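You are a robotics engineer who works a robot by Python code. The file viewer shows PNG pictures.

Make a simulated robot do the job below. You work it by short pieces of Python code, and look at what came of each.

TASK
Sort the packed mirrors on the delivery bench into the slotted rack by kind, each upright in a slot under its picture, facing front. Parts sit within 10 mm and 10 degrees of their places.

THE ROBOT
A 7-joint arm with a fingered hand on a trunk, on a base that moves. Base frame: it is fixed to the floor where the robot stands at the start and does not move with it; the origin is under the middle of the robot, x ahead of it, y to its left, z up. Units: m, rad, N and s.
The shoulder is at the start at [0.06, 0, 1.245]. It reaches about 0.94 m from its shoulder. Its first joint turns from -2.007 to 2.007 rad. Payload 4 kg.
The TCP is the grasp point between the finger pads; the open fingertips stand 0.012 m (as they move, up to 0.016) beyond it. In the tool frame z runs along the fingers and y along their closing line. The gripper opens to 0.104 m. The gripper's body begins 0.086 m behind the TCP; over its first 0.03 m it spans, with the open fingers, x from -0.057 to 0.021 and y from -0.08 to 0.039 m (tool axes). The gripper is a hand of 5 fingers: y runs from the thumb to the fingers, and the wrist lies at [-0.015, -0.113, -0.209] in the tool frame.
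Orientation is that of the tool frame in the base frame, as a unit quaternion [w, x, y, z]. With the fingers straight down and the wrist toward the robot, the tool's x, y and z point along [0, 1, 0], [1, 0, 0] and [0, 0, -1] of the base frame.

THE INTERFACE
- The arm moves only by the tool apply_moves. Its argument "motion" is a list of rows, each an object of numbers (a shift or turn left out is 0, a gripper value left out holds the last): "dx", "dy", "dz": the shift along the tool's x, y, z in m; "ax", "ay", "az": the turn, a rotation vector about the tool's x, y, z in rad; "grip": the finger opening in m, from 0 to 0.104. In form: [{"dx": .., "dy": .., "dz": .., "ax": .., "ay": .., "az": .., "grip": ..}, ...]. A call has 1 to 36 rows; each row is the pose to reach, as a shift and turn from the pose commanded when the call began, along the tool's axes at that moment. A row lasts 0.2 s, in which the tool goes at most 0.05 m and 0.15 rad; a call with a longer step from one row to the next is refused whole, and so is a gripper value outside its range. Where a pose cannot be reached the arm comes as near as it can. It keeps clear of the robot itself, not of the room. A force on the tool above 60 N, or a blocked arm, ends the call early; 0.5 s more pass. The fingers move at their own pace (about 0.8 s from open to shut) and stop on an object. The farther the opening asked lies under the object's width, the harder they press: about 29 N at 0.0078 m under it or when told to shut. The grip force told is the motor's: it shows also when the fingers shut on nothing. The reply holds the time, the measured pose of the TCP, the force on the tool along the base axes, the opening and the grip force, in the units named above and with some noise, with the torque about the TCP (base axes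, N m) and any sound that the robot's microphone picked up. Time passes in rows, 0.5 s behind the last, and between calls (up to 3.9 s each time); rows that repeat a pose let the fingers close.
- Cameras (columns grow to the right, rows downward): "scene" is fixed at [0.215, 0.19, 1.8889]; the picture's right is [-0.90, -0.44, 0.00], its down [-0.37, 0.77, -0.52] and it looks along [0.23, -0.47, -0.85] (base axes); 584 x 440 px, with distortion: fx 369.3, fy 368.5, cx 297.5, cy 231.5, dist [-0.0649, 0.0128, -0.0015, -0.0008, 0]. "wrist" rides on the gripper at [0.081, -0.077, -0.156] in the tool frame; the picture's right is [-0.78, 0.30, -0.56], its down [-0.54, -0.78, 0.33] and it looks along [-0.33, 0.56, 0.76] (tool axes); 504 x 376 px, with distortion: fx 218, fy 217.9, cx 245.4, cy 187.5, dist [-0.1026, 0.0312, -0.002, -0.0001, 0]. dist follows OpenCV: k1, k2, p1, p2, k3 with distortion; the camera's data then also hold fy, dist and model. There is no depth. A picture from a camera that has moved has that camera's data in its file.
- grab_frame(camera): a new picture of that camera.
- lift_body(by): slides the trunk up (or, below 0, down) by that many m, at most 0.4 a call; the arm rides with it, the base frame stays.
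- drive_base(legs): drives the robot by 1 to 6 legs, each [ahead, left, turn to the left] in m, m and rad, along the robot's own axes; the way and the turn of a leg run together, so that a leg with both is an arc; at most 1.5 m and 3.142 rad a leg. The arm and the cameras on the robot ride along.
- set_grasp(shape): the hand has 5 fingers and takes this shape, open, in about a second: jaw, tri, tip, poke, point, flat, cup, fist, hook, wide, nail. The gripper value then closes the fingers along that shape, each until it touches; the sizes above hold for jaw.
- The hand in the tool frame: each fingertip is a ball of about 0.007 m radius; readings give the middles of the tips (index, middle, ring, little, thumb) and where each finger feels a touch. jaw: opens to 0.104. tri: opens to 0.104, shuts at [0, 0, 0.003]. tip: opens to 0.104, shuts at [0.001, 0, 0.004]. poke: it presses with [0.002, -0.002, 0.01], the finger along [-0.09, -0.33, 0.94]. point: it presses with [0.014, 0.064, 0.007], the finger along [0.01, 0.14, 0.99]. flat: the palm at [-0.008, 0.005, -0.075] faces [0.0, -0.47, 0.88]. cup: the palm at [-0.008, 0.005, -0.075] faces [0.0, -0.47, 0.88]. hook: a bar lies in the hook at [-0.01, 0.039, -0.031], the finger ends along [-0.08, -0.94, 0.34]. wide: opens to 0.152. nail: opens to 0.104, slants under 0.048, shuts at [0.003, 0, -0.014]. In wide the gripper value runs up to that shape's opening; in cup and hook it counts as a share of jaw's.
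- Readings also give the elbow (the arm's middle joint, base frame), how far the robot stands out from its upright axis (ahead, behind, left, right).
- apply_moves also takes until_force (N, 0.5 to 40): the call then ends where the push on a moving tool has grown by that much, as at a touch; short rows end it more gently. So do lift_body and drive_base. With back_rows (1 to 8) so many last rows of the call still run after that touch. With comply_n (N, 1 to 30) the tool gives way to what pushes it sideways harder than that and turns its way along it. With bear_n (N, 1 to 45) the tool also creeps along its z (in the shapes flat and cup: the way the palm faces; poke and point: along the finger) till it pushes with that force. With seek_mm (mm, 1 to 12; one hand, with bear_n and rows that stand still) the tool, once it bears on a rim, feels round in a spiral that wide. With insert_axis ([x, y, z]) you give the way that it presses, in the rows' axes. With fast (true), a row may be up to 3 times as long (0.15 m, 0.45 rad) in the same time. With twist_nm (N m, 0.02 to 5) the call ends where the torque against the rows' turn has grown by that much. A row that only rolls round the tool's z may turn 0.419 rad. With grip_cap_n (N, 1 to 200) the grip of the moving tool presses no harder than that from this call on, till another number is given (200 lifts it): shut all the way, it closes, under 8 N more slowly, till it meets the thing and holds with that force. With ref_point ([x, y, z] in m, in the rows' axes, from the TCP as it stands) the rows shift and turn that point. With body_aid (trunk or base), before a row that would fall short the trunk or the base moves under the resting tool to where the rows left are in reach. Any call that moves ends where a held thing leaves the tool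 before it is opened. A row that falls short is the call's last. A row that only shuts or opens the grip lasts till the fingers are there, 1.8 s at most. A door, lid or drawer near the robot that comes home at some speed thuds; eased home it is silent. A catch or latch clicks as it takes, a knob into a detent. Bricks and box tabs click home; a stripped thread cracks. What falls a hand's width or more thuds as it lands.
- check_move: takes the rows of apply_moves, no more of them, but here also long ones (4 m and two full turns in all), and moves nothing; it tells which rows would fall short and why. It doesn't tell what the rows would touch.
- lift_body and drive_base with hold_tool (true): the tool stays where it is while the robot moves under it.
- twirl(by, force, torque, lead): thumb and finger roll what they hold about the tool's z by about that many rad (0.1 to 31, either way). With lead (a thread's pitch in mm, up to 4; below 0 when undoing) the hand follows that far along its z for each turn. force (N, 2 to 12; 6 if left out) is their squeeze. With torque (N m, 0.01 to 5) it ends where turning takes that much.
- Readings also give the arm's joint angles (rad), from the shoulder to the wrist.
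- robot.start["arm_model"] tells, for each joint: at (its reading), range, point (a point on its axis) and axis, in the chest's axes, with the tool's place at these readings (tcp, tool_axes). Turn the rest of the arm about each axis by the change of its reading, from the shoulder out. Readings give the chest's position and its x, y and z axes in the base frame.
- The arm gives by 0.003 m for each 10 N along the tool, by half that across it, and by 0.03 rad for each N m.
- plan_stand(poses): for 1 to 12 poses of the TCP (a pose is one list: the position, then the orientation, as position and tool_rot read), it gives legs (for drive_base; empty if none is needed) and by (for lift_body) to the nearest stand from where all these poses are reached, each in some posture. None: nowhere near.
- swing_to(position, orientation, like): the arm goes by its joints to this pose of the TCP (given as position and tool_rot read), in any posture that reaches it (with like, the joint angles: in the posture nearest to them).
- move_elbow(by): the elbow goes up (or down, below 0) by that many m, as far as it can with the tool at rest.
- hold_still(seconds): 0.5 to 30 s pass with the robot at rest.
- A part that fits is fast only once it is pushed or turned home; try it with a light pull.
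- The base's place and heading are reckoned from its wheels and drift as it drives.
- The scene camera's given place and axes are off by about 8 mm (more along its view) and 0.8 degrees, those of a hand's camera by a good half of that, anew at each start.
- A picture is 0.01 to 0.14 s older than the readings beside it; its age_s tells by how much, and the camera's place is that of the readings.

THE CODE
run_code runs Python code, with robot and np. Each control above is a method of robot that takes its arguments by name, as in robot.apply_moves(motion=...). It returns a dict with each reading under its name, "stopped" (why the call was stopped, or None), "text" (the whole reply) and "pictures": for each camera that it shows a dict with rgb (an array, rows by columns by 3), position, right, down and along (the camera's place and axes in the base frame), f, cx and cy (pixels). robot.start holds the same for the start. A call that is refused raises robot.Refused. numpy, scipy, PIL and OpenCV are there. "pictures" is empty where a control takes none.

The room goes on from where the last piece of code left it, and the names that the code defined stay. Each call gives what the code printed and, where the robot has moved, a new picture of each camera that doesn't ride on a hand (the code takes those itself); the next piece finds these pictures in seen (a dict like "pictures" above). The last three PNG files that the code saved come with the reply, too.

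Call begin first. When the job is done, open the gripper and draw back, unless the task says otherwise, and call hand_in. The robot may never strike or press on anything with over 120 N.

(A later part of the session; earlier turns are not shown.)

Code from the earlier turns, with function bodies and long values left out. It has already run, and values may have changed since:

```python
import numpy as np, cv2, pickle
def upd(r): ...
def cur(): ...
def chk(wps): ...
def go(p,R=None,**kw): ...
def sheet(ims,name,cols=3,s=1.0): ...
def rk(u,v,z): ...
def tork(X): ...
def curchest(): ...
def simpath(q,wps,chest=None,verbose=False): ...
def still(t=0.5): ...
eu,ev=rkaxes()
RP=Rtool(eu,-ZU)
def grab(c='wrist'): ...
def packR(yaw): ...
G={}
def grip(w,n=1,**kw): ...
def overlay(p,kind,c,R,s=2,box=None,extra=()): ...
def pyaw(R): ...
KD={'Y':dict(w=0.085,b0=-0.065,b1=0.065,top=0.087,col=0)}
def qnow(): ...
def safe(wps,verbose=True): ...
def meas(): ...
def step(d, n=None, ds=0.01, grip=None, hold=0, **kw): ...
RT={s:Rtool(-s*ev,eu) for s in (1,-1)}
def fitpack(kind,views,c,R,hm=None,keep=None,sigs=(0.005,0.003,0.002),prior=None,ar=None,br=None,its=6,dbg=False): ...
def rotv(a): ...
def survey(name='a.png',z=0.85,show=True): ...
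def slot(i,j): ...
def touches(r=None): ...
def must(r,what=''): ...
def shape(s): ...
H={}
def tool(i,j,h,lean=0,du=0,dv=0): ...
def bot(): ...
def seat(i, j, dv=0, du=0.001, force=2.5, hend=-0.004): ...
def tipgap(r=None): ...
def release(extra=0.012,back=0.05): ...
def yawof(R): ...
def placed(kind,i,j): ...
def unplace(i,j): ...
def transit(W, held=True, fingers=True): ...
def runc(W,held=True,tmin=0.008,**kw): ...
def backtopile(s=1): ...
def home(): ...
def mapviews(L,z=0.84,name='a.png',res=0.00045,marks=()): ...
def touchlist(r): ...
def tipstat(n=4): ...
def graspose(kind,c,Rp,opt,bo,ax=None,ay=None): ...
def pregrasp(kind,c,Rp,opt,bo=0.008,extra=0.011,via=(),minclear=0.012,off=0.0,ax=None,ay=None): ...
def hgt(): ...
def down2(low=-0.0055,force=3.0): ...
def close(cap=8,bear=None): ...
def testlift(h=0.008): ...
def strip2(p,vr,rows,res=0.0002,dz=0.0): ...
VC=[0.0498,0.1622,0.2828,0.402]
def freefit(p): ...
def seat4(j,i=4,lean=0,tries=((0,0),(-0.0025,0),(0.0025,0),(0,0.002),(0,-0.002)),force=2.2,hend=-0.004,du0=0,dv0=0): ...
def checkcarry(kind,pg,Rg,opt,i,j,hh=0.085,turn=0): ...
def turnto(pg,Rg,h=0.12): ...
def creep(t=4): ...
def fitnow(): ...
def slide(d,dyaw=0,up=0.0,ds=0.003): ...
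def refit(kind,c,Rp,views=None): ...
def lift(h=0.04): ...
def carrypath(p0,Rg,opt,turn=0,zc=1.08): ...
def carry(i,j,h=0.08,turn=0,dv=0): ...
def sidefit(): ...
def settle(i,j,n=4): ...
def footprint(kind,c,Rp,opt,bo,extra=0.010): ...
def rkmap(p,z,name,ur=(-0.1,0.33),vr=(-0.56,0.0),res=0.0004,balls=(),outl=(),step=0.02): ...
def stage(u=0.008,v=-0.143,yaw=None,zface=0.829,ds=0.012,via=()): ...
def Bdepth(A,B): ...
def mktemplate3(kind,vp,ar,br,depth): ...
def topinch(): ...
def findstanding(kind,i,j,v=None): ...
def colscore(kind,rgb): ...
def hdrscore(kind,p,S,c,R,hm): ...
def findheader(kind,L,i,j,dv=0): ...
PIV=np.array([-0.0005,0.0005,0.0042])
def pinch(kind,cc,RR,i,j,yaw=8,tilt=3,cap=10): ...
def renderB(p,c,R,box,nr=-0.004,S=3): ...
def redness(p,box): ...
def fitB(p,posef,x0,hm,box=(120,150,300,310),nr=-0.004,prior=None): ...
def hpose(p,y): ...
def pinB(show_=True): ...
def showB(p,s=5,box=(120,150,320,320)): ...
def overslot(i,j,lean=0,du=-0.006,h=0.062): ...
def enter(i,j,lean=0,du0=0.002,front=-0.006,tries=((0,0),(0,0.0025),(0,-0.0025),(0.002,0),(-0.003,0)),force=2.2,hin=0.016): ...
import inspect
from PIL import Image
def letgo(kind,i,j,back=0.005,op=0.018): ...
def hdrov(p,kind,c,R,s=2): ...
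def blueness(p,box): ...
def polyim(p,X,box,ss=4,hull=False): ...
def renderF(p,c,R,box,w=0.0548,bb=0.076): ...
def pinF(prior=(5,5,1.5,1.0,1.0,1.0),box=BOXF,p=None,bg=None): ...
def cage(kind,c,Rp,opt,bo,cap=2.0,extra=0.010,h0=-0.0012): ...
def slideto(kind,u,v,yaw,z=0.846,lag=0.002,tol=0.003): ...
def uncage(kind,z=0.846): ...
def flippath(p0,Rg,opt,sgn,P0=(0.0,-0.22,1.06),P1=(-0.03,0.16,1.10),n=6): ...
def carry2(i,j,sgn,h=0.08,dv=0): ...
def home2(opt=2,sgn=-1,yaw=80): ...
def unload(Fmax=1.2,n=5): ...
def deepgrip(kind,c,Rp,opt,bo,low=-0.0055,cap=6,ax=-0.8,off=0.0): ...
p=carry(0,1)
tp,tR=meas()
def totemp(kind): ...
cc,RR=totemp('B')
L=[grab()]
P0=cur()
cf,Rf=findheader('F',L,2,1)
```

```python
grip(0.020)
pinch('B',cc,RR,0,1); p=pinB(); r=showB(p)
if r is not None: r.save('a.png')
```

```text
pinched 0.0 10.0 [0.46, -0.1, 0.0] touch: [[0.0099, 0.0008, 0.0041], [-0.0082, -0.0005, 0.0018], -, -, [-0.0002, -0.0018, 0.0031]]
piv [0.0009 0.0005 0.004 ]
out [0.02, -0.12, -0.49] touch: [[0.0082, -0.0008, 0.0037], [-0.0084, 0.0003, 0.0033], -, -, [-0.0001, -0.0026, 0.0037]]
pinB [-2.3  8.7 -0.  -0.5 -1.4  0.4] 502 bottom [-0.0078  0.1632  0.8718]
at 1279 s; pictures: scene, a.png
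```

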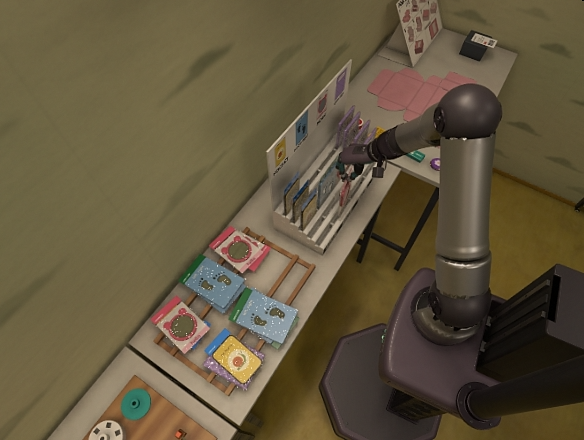

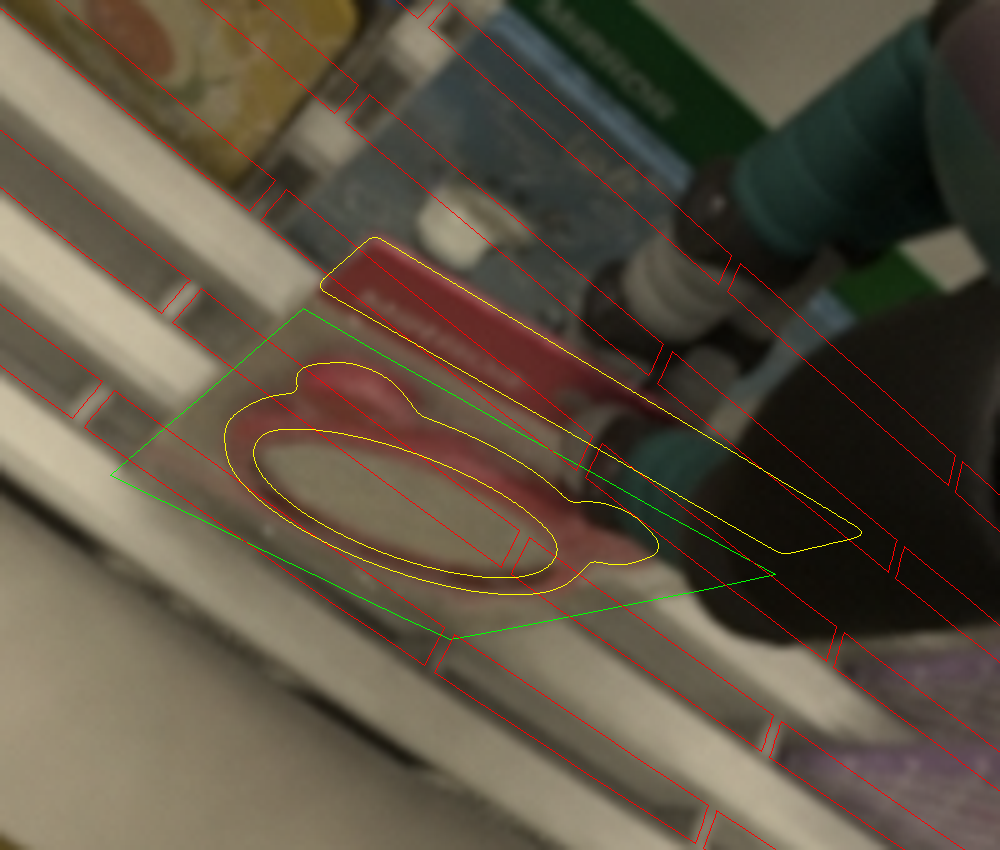

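```python
T,dz=overslot(3,2); print(dz); still(); p=pinB(); r=showB(p)
if r is not None: r.save('a.png')
print(bot()-slot(3,2))
```

```text
0.08999999999999986
pinB [-2.5  7.7  0.1 -0.6 -1.7  0.1] 1577 bottom [0.0906 0.282  1.0199]
[-0.006  -0.0008  0.1524]
at 1284 s; pictures: scene, a.png
```

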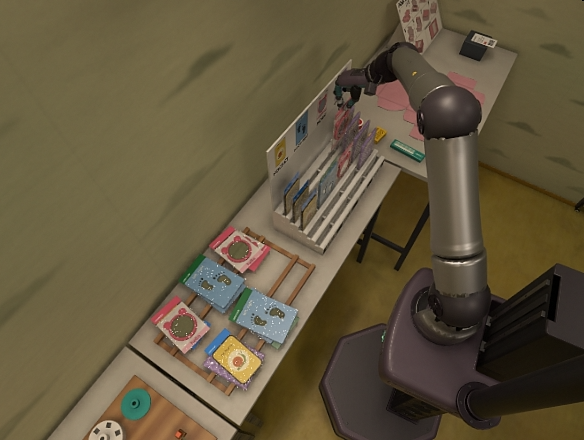

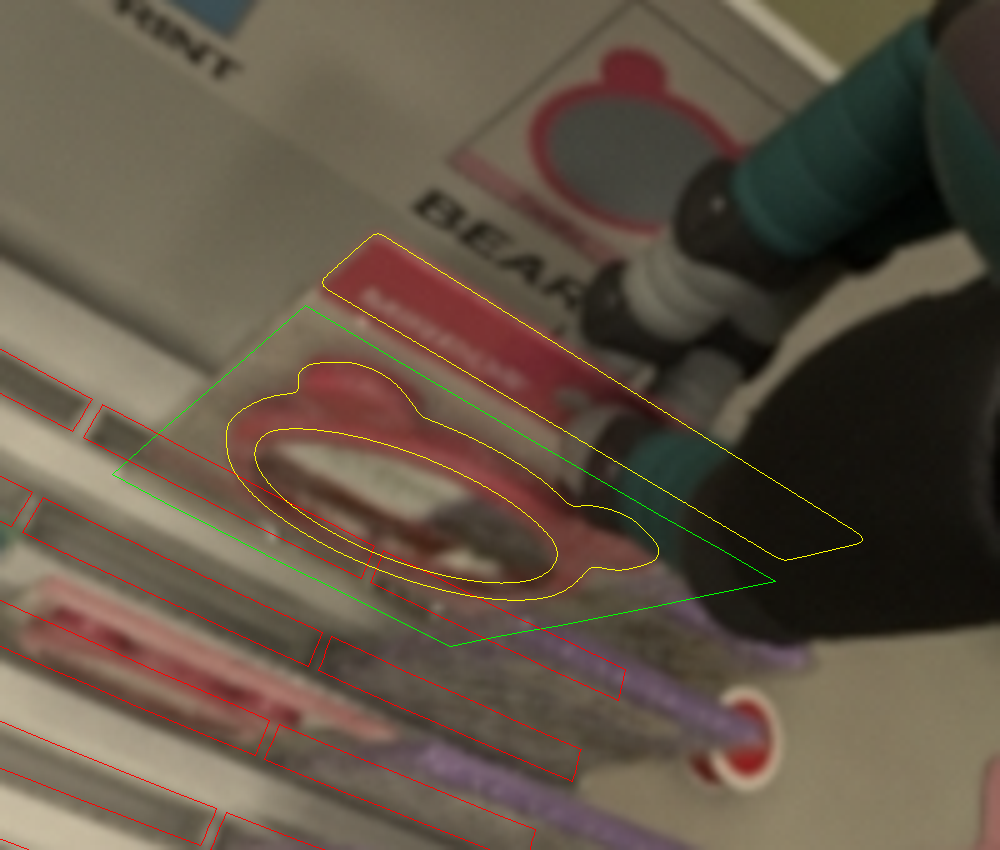

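```python
must(go(*tool(3,2,0.062,0,-0.005),ds=0.008,until_force=3),'down'); still(); p=pinB(); r=showB(p)
if r is not None: r.save('a.png')
h=enter(3,2); print(h); h=settle(3,2)
```

```text
pinB [-0.1  9.5 -0.3 -0.3 -1.6  0.1] 1867 bottom [0.0978 0.2828 0.9292]
try 0 0 [ 0.0034 -0.0008  0.0389] -> [ 0.004  -0.0001  0.0158] free [-0.6, -0.3, -1.6]
0.015765967569186357
 settle [ 0.004  -0.0001  0.0157] [-0.35 -0.24 -0.56]
 settle [ 0.0029  0.001  -0.0013] [-0.06  0.39  0.69]
settled [ 0.0029  0.001  -0.0013]
at 1302 s; pictures: scene, a.png
```

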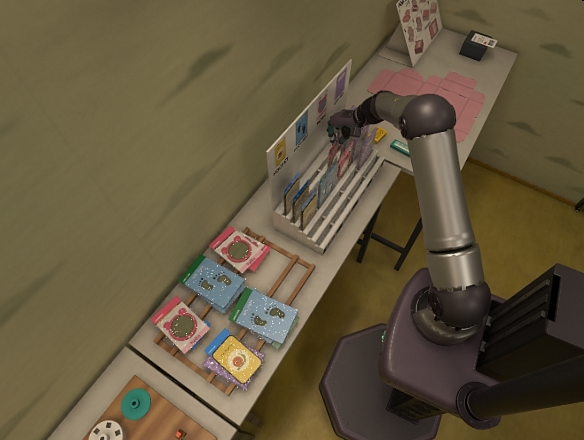

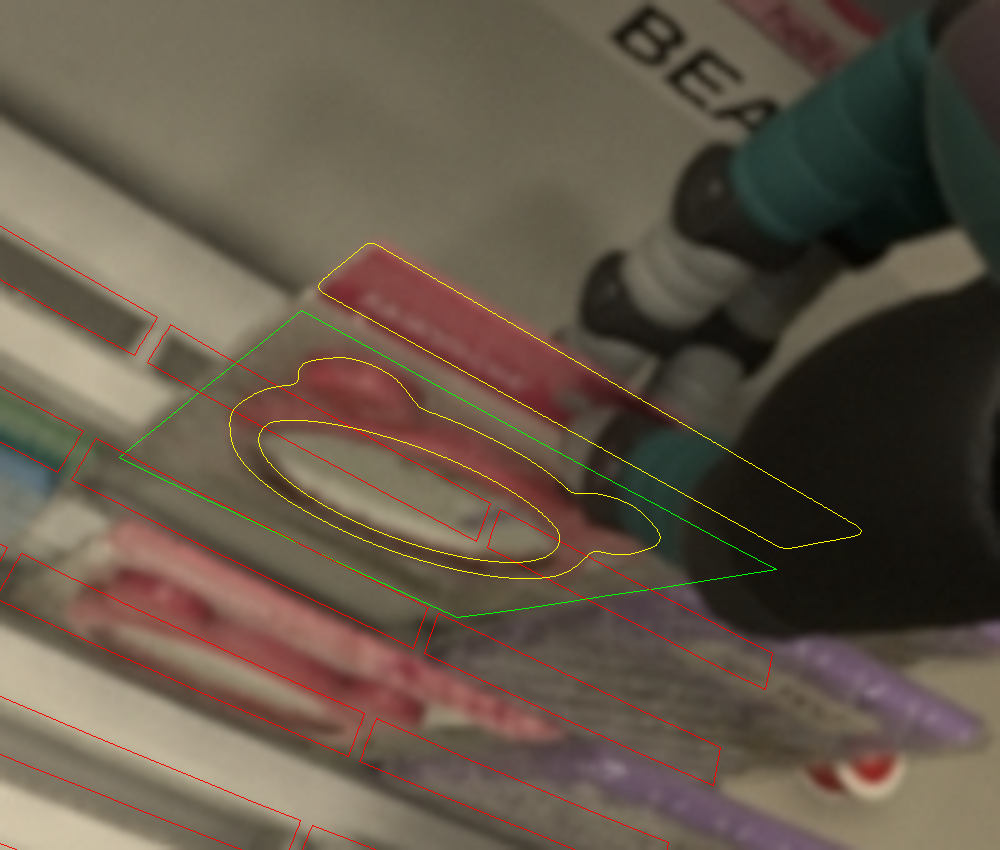

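```python
letgo('B',3,2,back=0.002,op=0.014); p0=grab(); must(step([0,0,0.02],ds=0.01))
home(); V=survey()
r=fitpack('Y',V,*G['Y4'],prior=[.004,.004,.0005,.002,.002,.05]); print('Y4',tork(r[0]),pyaw(r[1]),r[2]); G['Y4']=(np.r_[r[0][:2],0.8375],packR(pyaw(r[1])))
a=rkmap(V[2],0.829,None,ur=(-0.1,0.13),vr=(-0.54,-0.33),res=0.0003,balls=footprint('Y',*G['Y4'],1,0.0),outl=[('Y',*G['Y4'])])
b=rkmap(V[1],0.829,None,ur=(-0.1,0.13),vr=(-0.54,-0.33),res=0.0003)
sheet([a,b],'a.png',cols=2); Image.fromarray(p0['rgb']).resize((1008,752)).save('b.png')
```

```text
back None [-0.4, -0.4, 0.6]
open 0.015 [-0.59, 0.08, -0.53] no touch
home q [ 0.265  0.347  0.143  2.047 -2.274 -0.792  1.159]
q [-0.733  0.998 -0.674  1.164 -2.519 -1.107  1.88 ]
Y4 [ 0.0078 -0.4316  0.8346] -12.67326816144283 [0.67 0.64 0.64]
at 1318 s; pictures: scene, a.png, b.png
```

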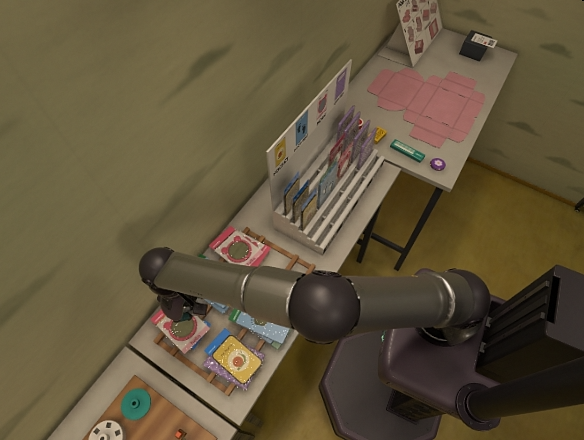

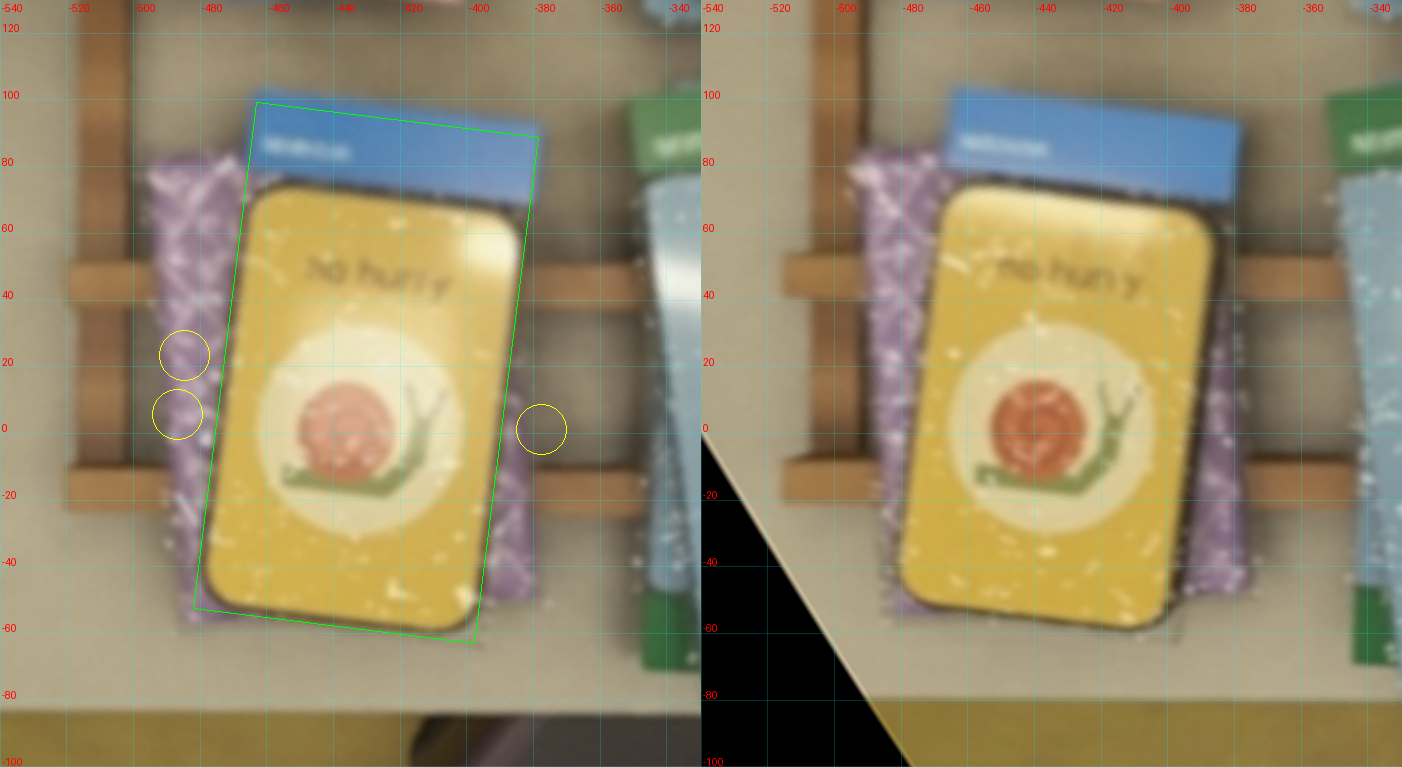

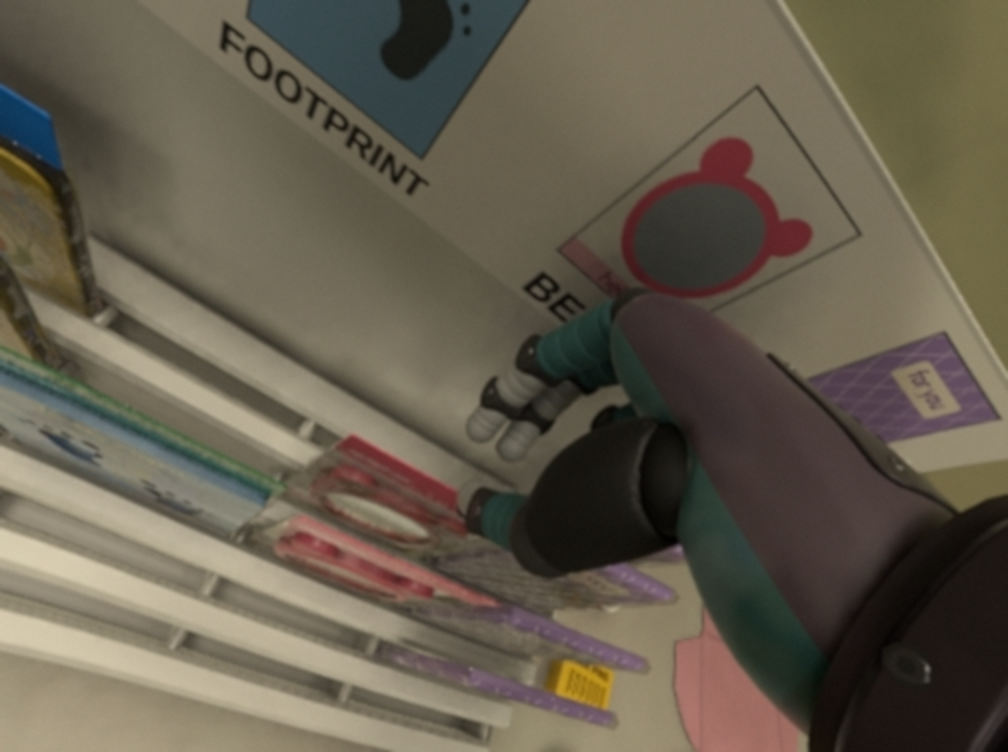

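```python
c,Rp=G['Y4']; pg,Rg=graspose('Y',c,Rp,1,0.0); shape('tri'); turnto(pg,Rg)
c,Rp=refit('Y',c,Rp)[:2]; print(tork(c),pyaw(Rp))
def cage(kind,c,Rp,opt,bo,cap=2.0,extra=0.010,up=0.002):
    pregrasp(kind,c,Rp,opt,bo,extra=extra,ax=0,ay=3 if kind!='Y' else None); down2(low=-0.004,force=1.8)
    step([0,0,up],n=2); r=grip(KD[kind]['w']-0.012,1,grip_cap_n=cap); unload(n=3)
cage('Y',c,Rp,1,0.0)
p=grab(); overlay(p,'Y',H['c'],H['Rp']).save('a.png')
```

```text
q [-0.457  0.794 -0.176  1.792 -1.768 -0.667  0.967]
refit [-0.0009 -0.0005 -0.0002] -12.5 [0.7]
[ 0.0069 -0.431   0.8375] -12.477334640586465
  q [-0.44  0.84 -0.15  1.79 -1.72 -0.65  0.9 ] m 0.87 e 0.000 jump 0.07 (0.196, 'table', 2) elb [-0.16 -0.28  1.45]
  q [-0.37  1.1  -0.07  1.69 -1.51 -0.6   0.62] m 0.88 e 0.000 jump 0.08 (0.096, 'table', 2) elb [-0.11 -0.28  1.37]
gap 0.098
down: h 0.0023 touched no touch [-0.1, -0.4, -0.1]
h 0.0041 [-0.25, -0.56, 2.33]
h 0.0046 [-0.3, -0.62, 0.81]
  tips: i ctr 3.9 touch 5.7 (dy -5.3); m ctr 3.9 touch 6.0 (dy -5.9); t ctr 3.0 touch 5.9 (dy 5.5) F [-0.2  0.   1.2] gap 0.0834
at 1332 s; pictures: scene, a.png
```

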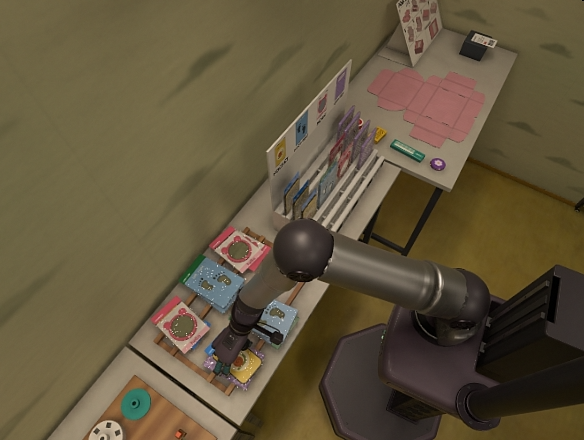

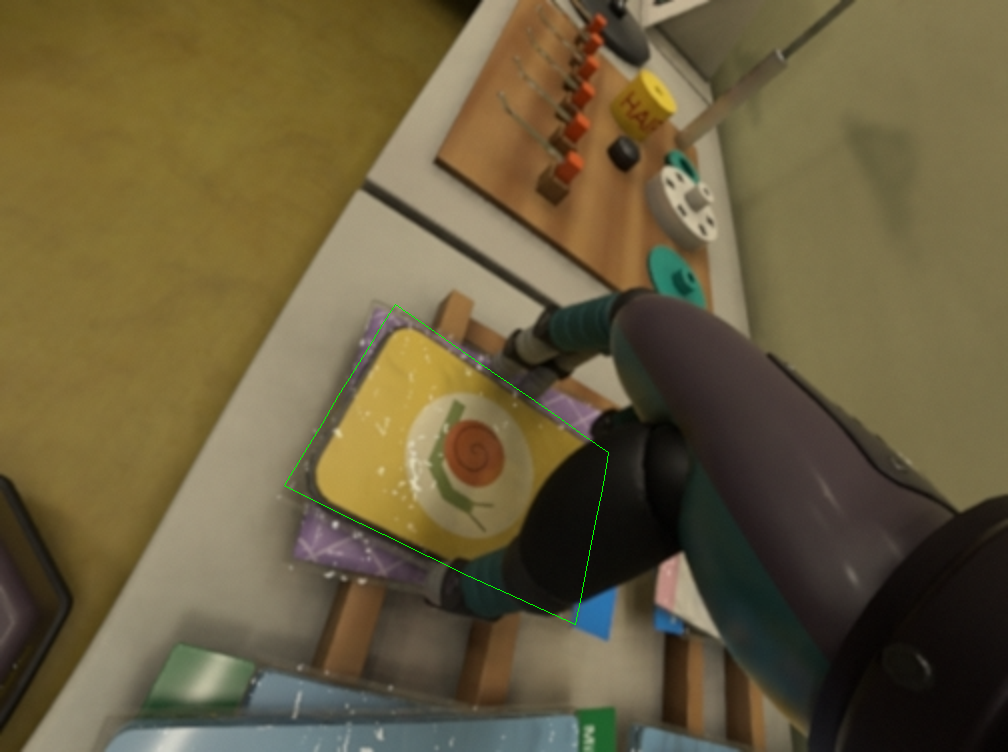

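```python
p=slideto('Y',0.008,-0.4505,-3,z=0.8375)
c,Rp,p=uncage('Y',z=0.8375)
rkmap(p,0.829,'a.png',ur=(-0.1,0.13),vr=(-0.54,-0.33),res=0.0003,balls=footprint('Y',c,Rp,1,0.0),outl=[('Y',c,Rp)])
```

```text
pack [ 0.0073 -0.4304  0.8371] -12.1 [0.71] to go [0.0026 0.0199 0.    ] 9.1
slide None [0.2, -0.2, 1.4]
  tips: i ctr 3.9 touch 6.2 (dy -5.6); m ctr 3.9 touch 4.9 (dy -6.5); t ctr 3.0 touch 6.2 (dy 4.7) F [-0.4 -0.   0.8] gap 0.0834
pack [ 0.0072 -0.4517  0.8374] -3.3 [0.69] to go [ 0.0007 -0.0013  0.    ] 0.3
lies at [ 0.0084 -0.4521  0.8375] -3.3037725899529207 [0.71]
at 1337 s; pictures: scene, a.png
```

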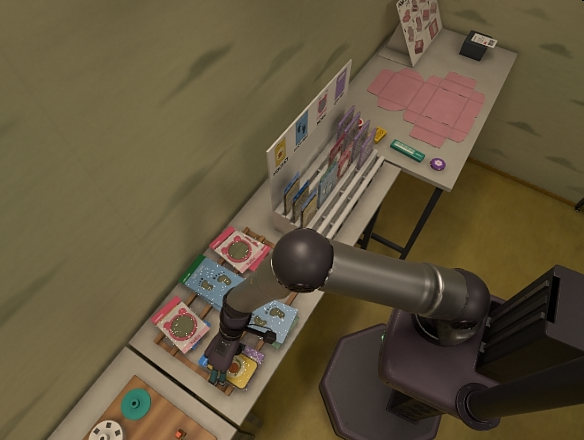

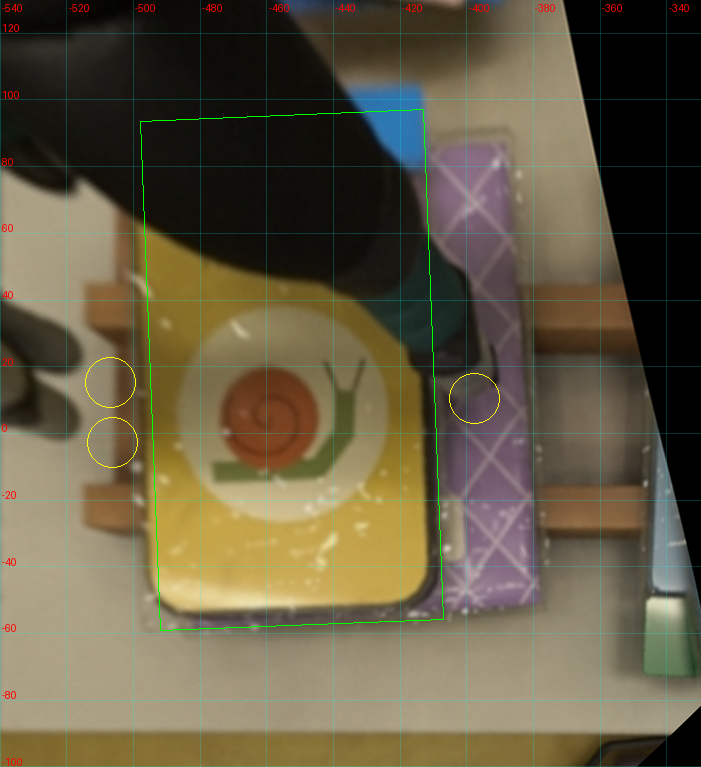

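```python
pg,Rg=graspose('Y',c,Rp,1,0.0); checkcarry('Y',pg,Rg,1,1,0,hh=0.066)
pregrasp('Y',c,Rp,1,0.0,extra=0.010,ax=1.2); down2(low=-0.004,force=2.3); close(6); testlift(0.012)
p=grab(); tp,tR=meas(); overlay(p,'Y',tp+tR@H['HC'],tR@H['HR']).save('a.png')
```

```text
carry: every row is in reach margin 0.19 clear [(0.015, 'table', 0)]
  q [-0.5   0.88 -0.2   1.68 -1.86 -0.74  0.96] m 0.97 e 0.000 jump 0.07 (0.139, 'table', 2) elb [-0.16 -0.3   1.44]
  q [-0.44  1.13 -0.11  1.58 -1.7  -0.66  0.75] m 0.99 e 0.000 jump 0.06 (0.096, 'table', 2) elb [-0.12 -0.3   1.37]
gap 0.0974
down: h -0.0038 touched touch: [-, -, -, -, [0.0004, -0.0567, 0.0088]] [-0.3, 1.0, 1.0]
closed h -0.0013 5.8 [-0.22, -1.08, 2.95] None
  tips: i ctr 4.5 touch 4.1 (dy -5.3); m ctr 4.4 touch 4.0 (dy -5.9); t ctr 2.4 touch 4.5 (dy 1.1) F [-0.  -0.8  2.3] gap 0.0826
  tips: i ctr 4.2 touch 4.0 (dy -5.1); m ctr 4.4 touch 4.3 (dy -6.0); t ctr 2.4 touch 1.3 (dy 5.8) F [ 0.2 -0.1 -0.8] gap 0.0830
  tips: i ctr 4.2 touch 3.8 (dy -4.8); m ctr 4.4 touch 4.1 (dy -5.9); t ctr 2.4 touch 1.0 (dy 5.1) F [-0.1  0.1 -0.4] gap 0.0830
at 1355 s; pictures: scene, a.png
```

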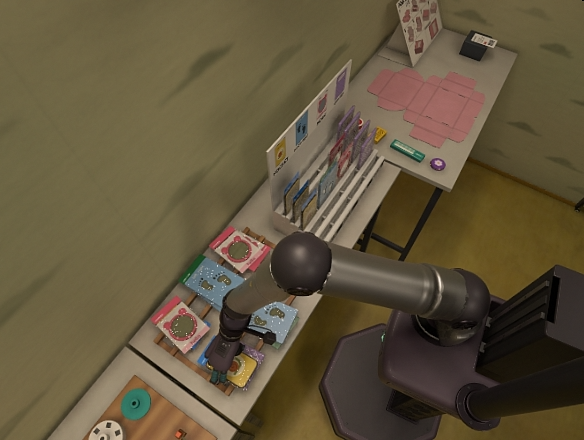

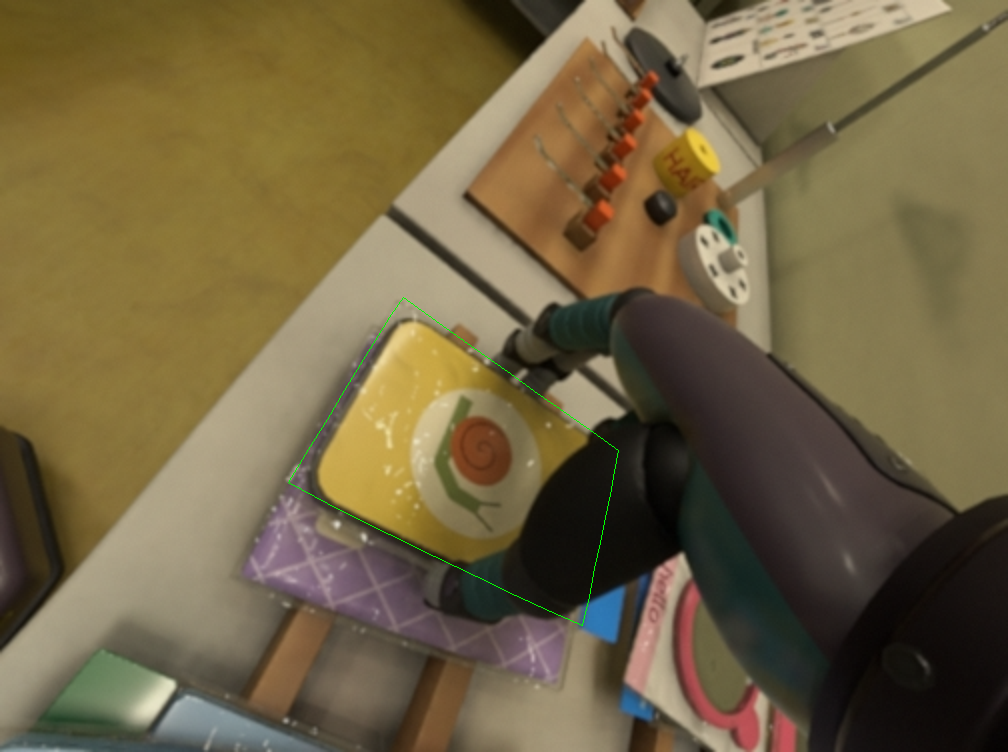

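```python
lift(); p=carry(1,0); tp,tR=meas(); overlay(p,'Y',tp+tR@H['HC'],tR@H['HR']).save('a.png'); print(bot()-slot(1,0)); safe([tool(1,0,0.04),tool(1,0,-0.002)])
```

```text
inhand [-0.0013  0.     -0.0013] -> [-0.0011 -0.0009 -0.0011] rot [0.1 0.  0.6] [0.72]
touch: [[0.0093, 0.0426, 0.0035], [-0.0081, 0.0427, 0.0042], -, -, [0.0003, -0.0436, 0.0013]] [0.9, 0.2, -1.0]
inhand [-0.0013  0.     -0.0013] -> [-0.0021 -0.0006 -0.0001] rot [ 0.7 -0.   1.1] [0.64]
  tips: i ctr 4.2 touch 3.8 (dy -5.2); m ctr 4.4 touch 3.9 (dy -5.9); t ctr 3.1 touch 0.7 (dy 6.2) F [ 0.8 -0.2 -0.5] gap 0.0834
[-0.0023 -0.0013  0.0829]
  q [ 1.04  1.33 -0.02  1.75 -1.57 -1.59 -1.48] m 0.41 e 0.000 jump 0.06 (0.044, 'table', 0) elb [-0.19  0.14  1.3 ]
  q [ 1.05  1.45 -0.02  1.65 -1.57 -1.59 -1.5 ] m 0.41 e 0.000 jump 0.06 (0.02, 'table', 0) elb [-0.19  0.14  1.26]
  check: every row is in reach
at 1368 s; pictures: scene, a.png
```

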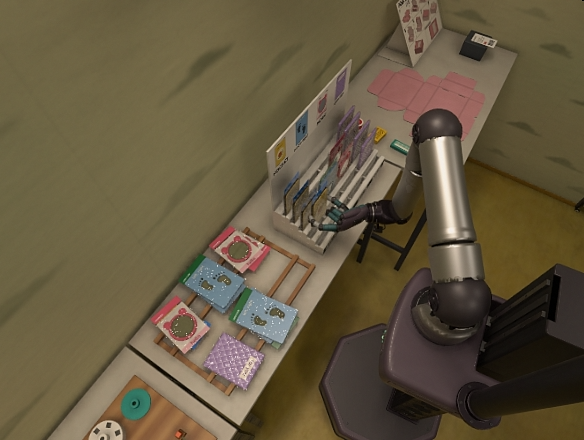

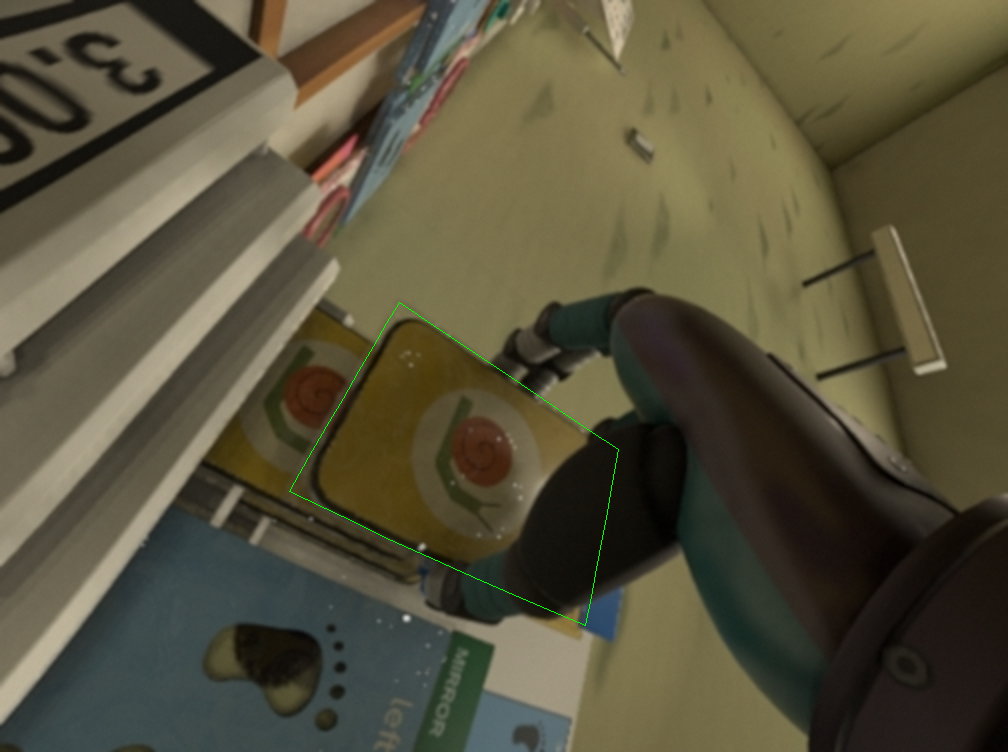

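```python
h=seat(1,0); print(h); p=grab(); tp,tR=meas(); overlay(p,'Y',tp+tR@H['HC'],tR@H['HR']).save('a.png')
if h<0.005: release(); placed('Y',1,0)
```

```text
at mouth [0.0014 0.0013 0.0399]
seat [ 0.0009  0.0005 -0.0008] stopped [-0.19, -0.09, 0.52] touch: [[0.0079, 0.041, 0.0045], [-0.0094, 0.0418, 0.0036], -, -, [-0.0008, -0.0445, 0.0003]]
-0.0007608117163262484
open 0.0988 no touch
at 1386 s; pictures: scene, a.png
```

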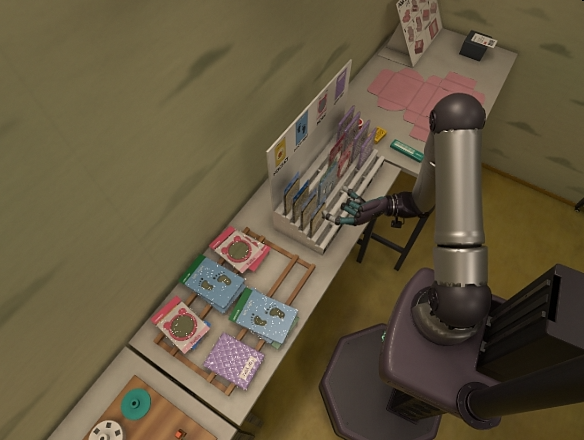

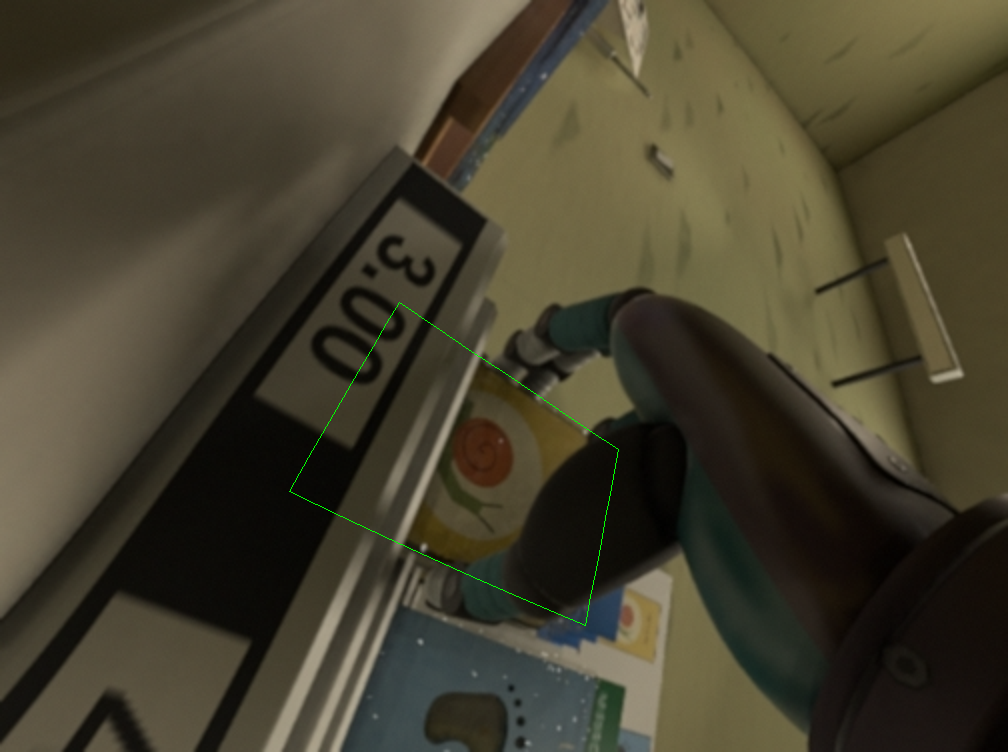

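```python
home(); shape('wide'); r=upd(robot.lift_body(by=-0.05,hold_tool=True)); print(r['stopped'],curchest()[0])
c,Rp=rk(0.015,-0.437,0.829),packR(178); pg,Rg=graspose('Q',c,Rp,2,0.012); turnto(pg,Rg)
c,Rp=refit('Q',c,Rp)[:2]; print(tork(c),pyaw(Rp)); p=grab(); pg,Rg=graspose('Q',c,Rp,2,0.012)
rkmap(p,0.821,'a.png',ur=(-0.1,0.13),vr=(-0.56,-0.33),res=0.0003,balls=footprint('Q',c,Rp,2,0.012),outl=[('Q',c,Rp)])
W=[(pg,Rg)]+flippath(pg,Rg,2,-1)+[(rk(-0.02,VC[3],1.08),RT[-1]),(rk(*(slot(0,3)+[-0.008,0,0.185])),RT[-1]),(rk(*(slot(0,3)+[0,0,0.078])),RT[-1])]
safe(W)
```

```text
home q [-0.141  0.358 -0.33   2.049 -2.119 -0.915  1.051]
None [-0.0123 -0.1754  1.1652]
q [-0.36   0.745 -0.091  1.7   -2.077 -0.834  1.115]
refit [ 0.001   0.0002 -0.    ] 178.7 [0.75]
[ 0.0159 -0.4373  0.829 ] 178.747281371975
  q [-0.3   1.03 -0.    1.62 -1.93 -0.7   0.86] m 0.82 e 0.000 jump 0.06 (0.086, 'table', 2) elb [-0.11 -0.26  1.34]
  q [-0.37  0.7  -0.11  1.69 -2.11 -0.86  1.16] m 0.75 e 0.000 jump 0.07 (0.114, 'table', 2) elb [-0.19 -0.25  1.43]
  q [-0.05  0.46 -0.29  1.79 -2.32 -1.26  0.98] m 0.54 e 0.000 jump 0.06 (0.13, 'board', 18) elb [-0.24 -0.17  1.48]
  q [ 0.27  0.51 -0.33  1.91 -1.99 -1.43  0.81] m 0.58 e 0.000 jump 0.06 (0.117, 'board', 18) elb [-0.22 -0.11  1.47]
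  q [ 0.54  0.64 -0.34  1.99 -1.72 -1.65  0.78] m 0.36 e 0.000 jump 0.05 (0.11, 'p20', 2) elb [-0.2  -0.05  1.45]
  q [ 0.76  0.78 -0.32  2.07 -1.46 -1.82  0.88] m 0.19 e 0.000 jump 0.05 (0.107, 'p10', 2) elb [-0.2   0.01  1.42]
  q [ 0.93  0.86 -0.24  2.18 -1.15 -1.88  1.07] m 0.12 e 0.000 jump 0.06 (0.108, 'p10', 2) elb [-0.21  0.05  1.39]
  q [ 1.03  0.84 -0.11  2.31 -0.77 -1.8   1.31] m 0.13 e 0.000 jump 0.07 (0.118, 'p10', 2) elb [-0.23  0.07  1.4 ]
  q [ 1.07  0.7   0.08  2.4  -0.27 -1.51  1.54] m 0.24 e 0.000 jump 0.09 (0.134, 'p10', 2) elb [-0.26  0.04  1.43]
  q [ 1.27  0.95 -0.06  1.67 -0.61 -1.16  1.9 ] m 0.32 e 0.000 jump 0.10 (0.124, 'p13', 2) elb [-0.28  0.12  1.37]
  q [ 1.26  1.17 -0.04  1.56 -0.56 -1.23  1.83] m 0.69 e 0.000 jump 0.07 (0.086, 'p13', 2) elb [-0.26  0.15  1.3 ]
  q [ 1.25  1.46 -0.03  1.34 -0.53 -1.28  1.77] m 0.70 e 0.000 jump 0.07 (0.035, 'table', 2) elb [-0.25  0.18  1.21]
  check: would fall short: row 9, 10, 11, 12 (row 9: joint 5 at its end (1 is at the shoulder); short by 0.006 m and 0.314 rad; another posture of the arm reaches the last pose; with body_aid the robot looks for a place from which the rows are in reach)
at 1398 s; pictures: scene, a.png
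```

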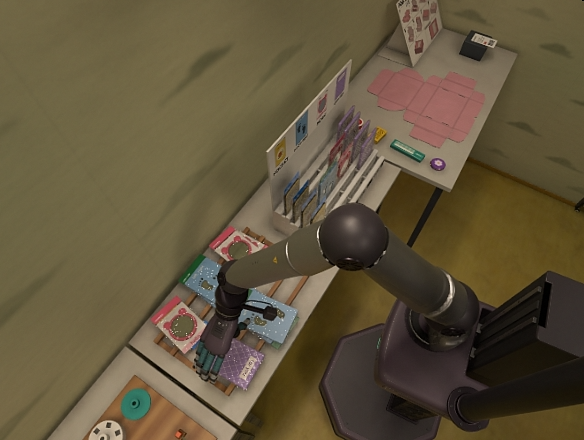

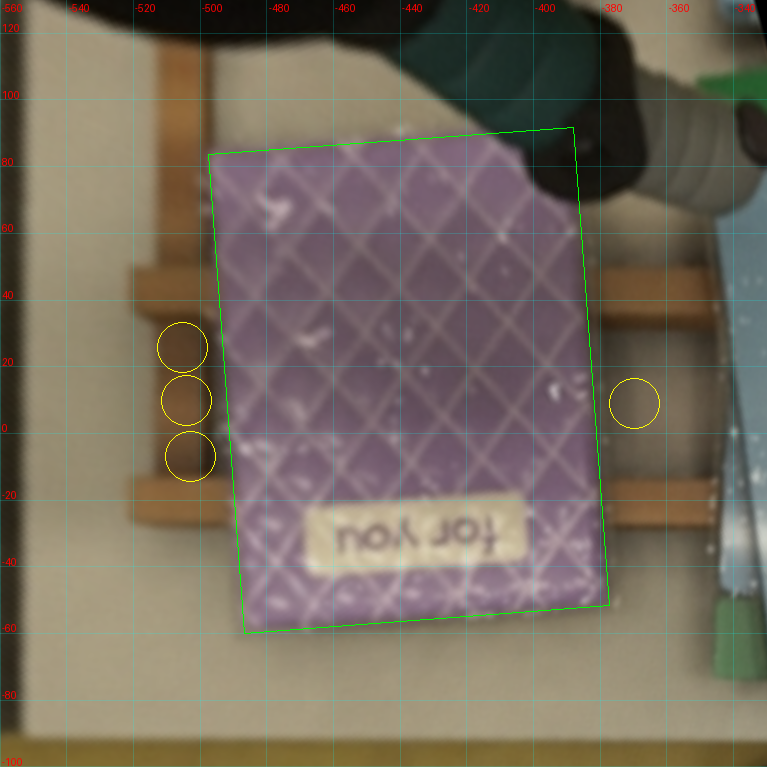

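```python
for P0,P1 in [((0.0,-0.22,1.01),(-0.03,0.16,1.06)),((-0.01,-0.2,1.01),(-0.03,0.24,1.05)),((0.0,-0.16,1.02),(-0.03,0.28,1.06))]:
    W=[(pg,Rg)]+flippath(pg,Rg,2,-1,P0,P1)+[(rk(-0.02,VC[3],1.06),RT[-1]),(rk(*(slot(0,3)+[-0.008,0,0.185])),RT[-1]),(rk(*(slot(0,3)+[0,0,0.078])),RT[-1])]
    q,o=simpath(qnow(),W); print(P0,P1,[round(a[0],2) for a in o],min(a[1] for a in o)); print(chk(W)['text'].split('\n')[0][:300])
```

```text
(0.0, -0.22, 1.01) (-0.03, 0.16, 1.06) [0.82, 0.75, 0.59, 0.63, 0.4, 0.22, 0.14, 0.14, 0.22, 0.36, 0.59, 0.61] (0.035, 'table', 2)
every row is in reach
(-0.01, -0.2, 1.01) (-0.03, 0.24, 1.05) [0.82, 0.75, 0.58, 0.58, 0.33, 0.17, 0.14, 0.15, 0.3, 0.58, 0.63, 0.64] (0.035, 'table', 2)
would fall short: row 9, 10, 11, 12 (row 9: joint 5 at its end (1 is at the shoulder); short by 0.008 m and 0.524 rad; another posture of the arm reaches the last pose; with body_aid the robot looks for a place from which the rows are in reach)
(0.0, -0.16, 1.02) (-0.03, 0.28, 1.06) [0.82, 0.75, 0.54, 0.5, 0.28, 0.15, 0.14, 0.17, 0.35, 0.65, 0.66, 0.67] (0.035, 'table', 2)
would fall short: row 9, 10, 11, 12 (row 9: joint 5 at its end (1 is at the shoulder); short by 0.008 m and 0.593 rad; another posture of the arm reaches the last pose; with body_aid the robot looks for a place from which the rows are in reach)
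at 1398 s; pictures: scene
```

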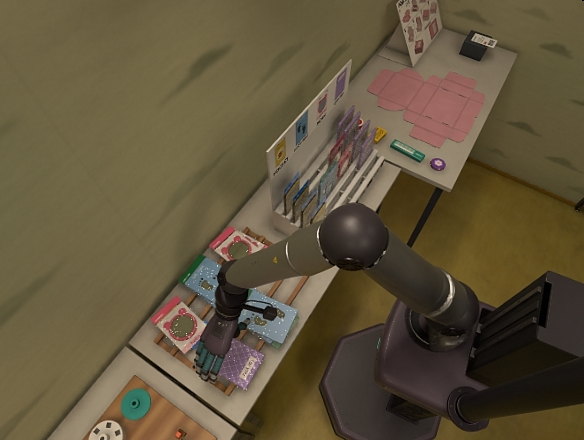

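```python
deepgrip('Q',c,Rp,2,0.0105,low=-0.005)
```

```text
q [-0.36  0.79 -0.08  1.68 -2.06 -0.81  1.08] m 0.80 e 0.000 jump 0.05 (0.186, 'table', 2) elb [-0.17 -0.25  1.41]
  q [-0.3   1.03 -0.01  1.62 -1.94 -0.7   0.88] m 0.83 e 0.000 jump 0.06 (0.086, 'table', 2) elb [-0.11 -0.26  1.34]
gap 0.12
down: h -0.0061 free no touch [-0.1, -0.5, 0.1]
closed h -0.0046 6.4 [0.39, -0.59, 2.07] None
  tips: i ctr 3.3 touch -1.0 (dy -7.3); m ctr 4.2 touch 4.2 (dy -4.8); r ctr -0.2 touch -0.0 (dy -5.0); t ctr -1.6 touch -3.0 (dy 6.7) F [-0.5  0.4  1.6] gap 0.1087
  tips: i ctr 3.3 touch -0.5 (dy -7.7); m ctr 4.2 touch 4.4 (dy -5.2); r ctr -0.2 touch -0.2 (dy -4.5); t ctr -1.8 touch -2.8 (dy 6.0) F [ 0.5 -0.5 -0.6] gap 0.1087
  tips: i ctr 3.4 touch -1.4 (dy -6.3); m ctr 4.2 touch 4.0 (dy -5.5); r ctr 0.1 touch 0.1 (dy -5.4); t ctr -2.1 touch -3.2 (dy 6.6) F [ 0.6  0.6 -0.4] gap 0.1084
at 1418 s; pictures: scene, a.png
```

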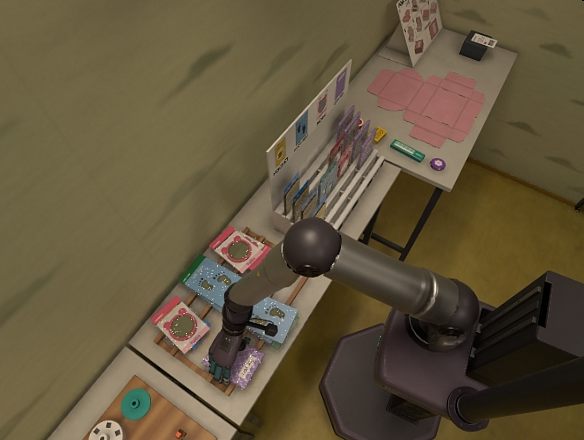

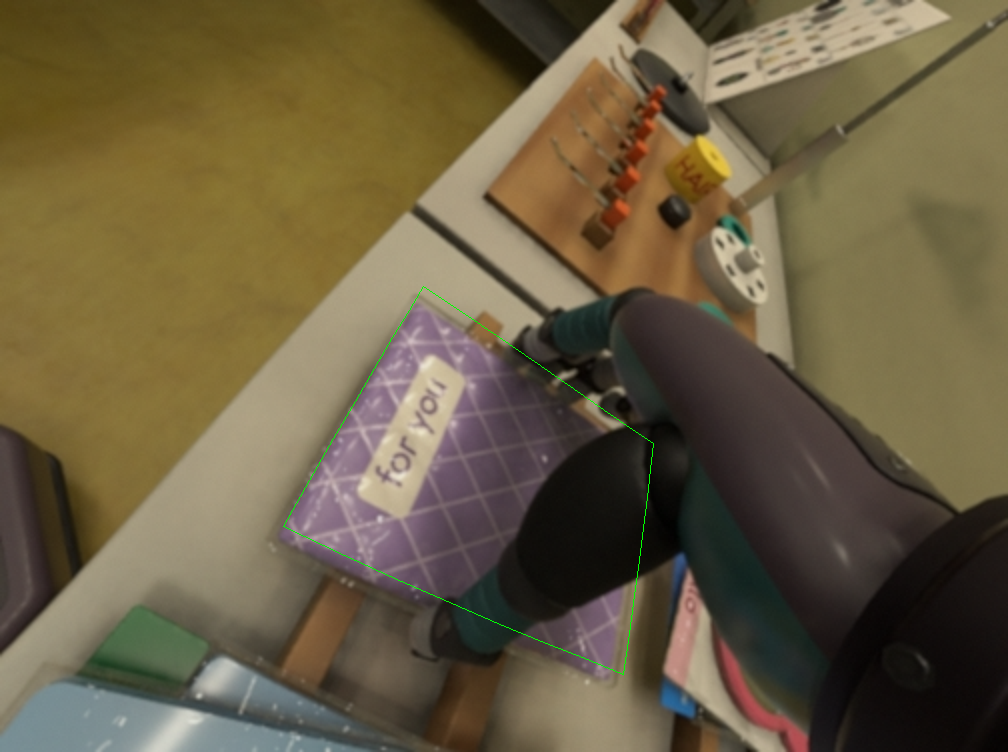

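```python
def carry2(i,j,sgn,h=0.08,dv=0,P0=(0.0,-0.22,1.01),P1=(-0.03,0.16,1.06)):
    tp,tR=cur(); T=tool(i,j,h,0,-0.008,dv)
    W=flippath(tp,tR,H['opt'],sgn,P0,P1)
    if j!=1: W+=[(rk(-0.02,VC[j]+dv,max(1.06,T[0][2])),W[-1][1])]
    W+=[T]
    runc(W[:5],ds=0.030,da=0.09); print('half',qnow(),touches())
    runc(W[5:],ds=0.030,da=0.09); still(); p=sidefit(); tipstat(2); return p
lift(); p=sidefit(); H['HC0']=H['HC'].copy(); H['HR0']=H['HR'].copy()
p=carry2(0,3,-1); tp,tR=meas(); overlay(p,'Q',tp+tR@H['HC'],tR@H['HR']).save('a.png'); print(bot()-slot(0,3),qnow()); safe([tool(0,3,0.04),tool(0,3,-0.004)])
```

```text
inhand [-0.0122  0.     -0.0056] -> [-0.0119 -0.0036 -0.0039] rot [ 1.1  0.1 -0.3] [0.77]
touch: [[0.0062, 0.0508, -0.0013], [-0.0102, 0.0512, 0.0037], [-0.0281, 0.0505, 0.0002], -, [0.0004, -0.0586, -0.0029]] [-0.9, 0.7, -0.1]
inhand [-0.0122  0.     -0.0056] -> [-0.0119 -0.0036 -0.0039] rot [ 1.2  0.1 -0.2] [0.77]
Traceback (most recent call last):
  File "code167", line 9, in <module>
    p=carry2(0,3,-1); tp,tR=meas(); overlay(p,'Q',tp+tR@H['HC'],tR@H['HR']).save('a.png'); print(bot()-slot(0,3),qnow()); safe([tool(0,3,0.04),tool(0,3,-0.004)])
  File "code167", line 6, in carry2
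    runc(W[:5],ds=0.030,da=0.09); print('half',qnow(),touches())
    ~~~~^^^^^^^^^^^^^^^^^^^^^^^^
RuntimeError: transit [(0.073, 'table'), (0.153, 'p10'), (0.079, 'p20'), (0.014, 'p10'), (-0.008, 'p10')]
at 1419 s; pictures: scene
```

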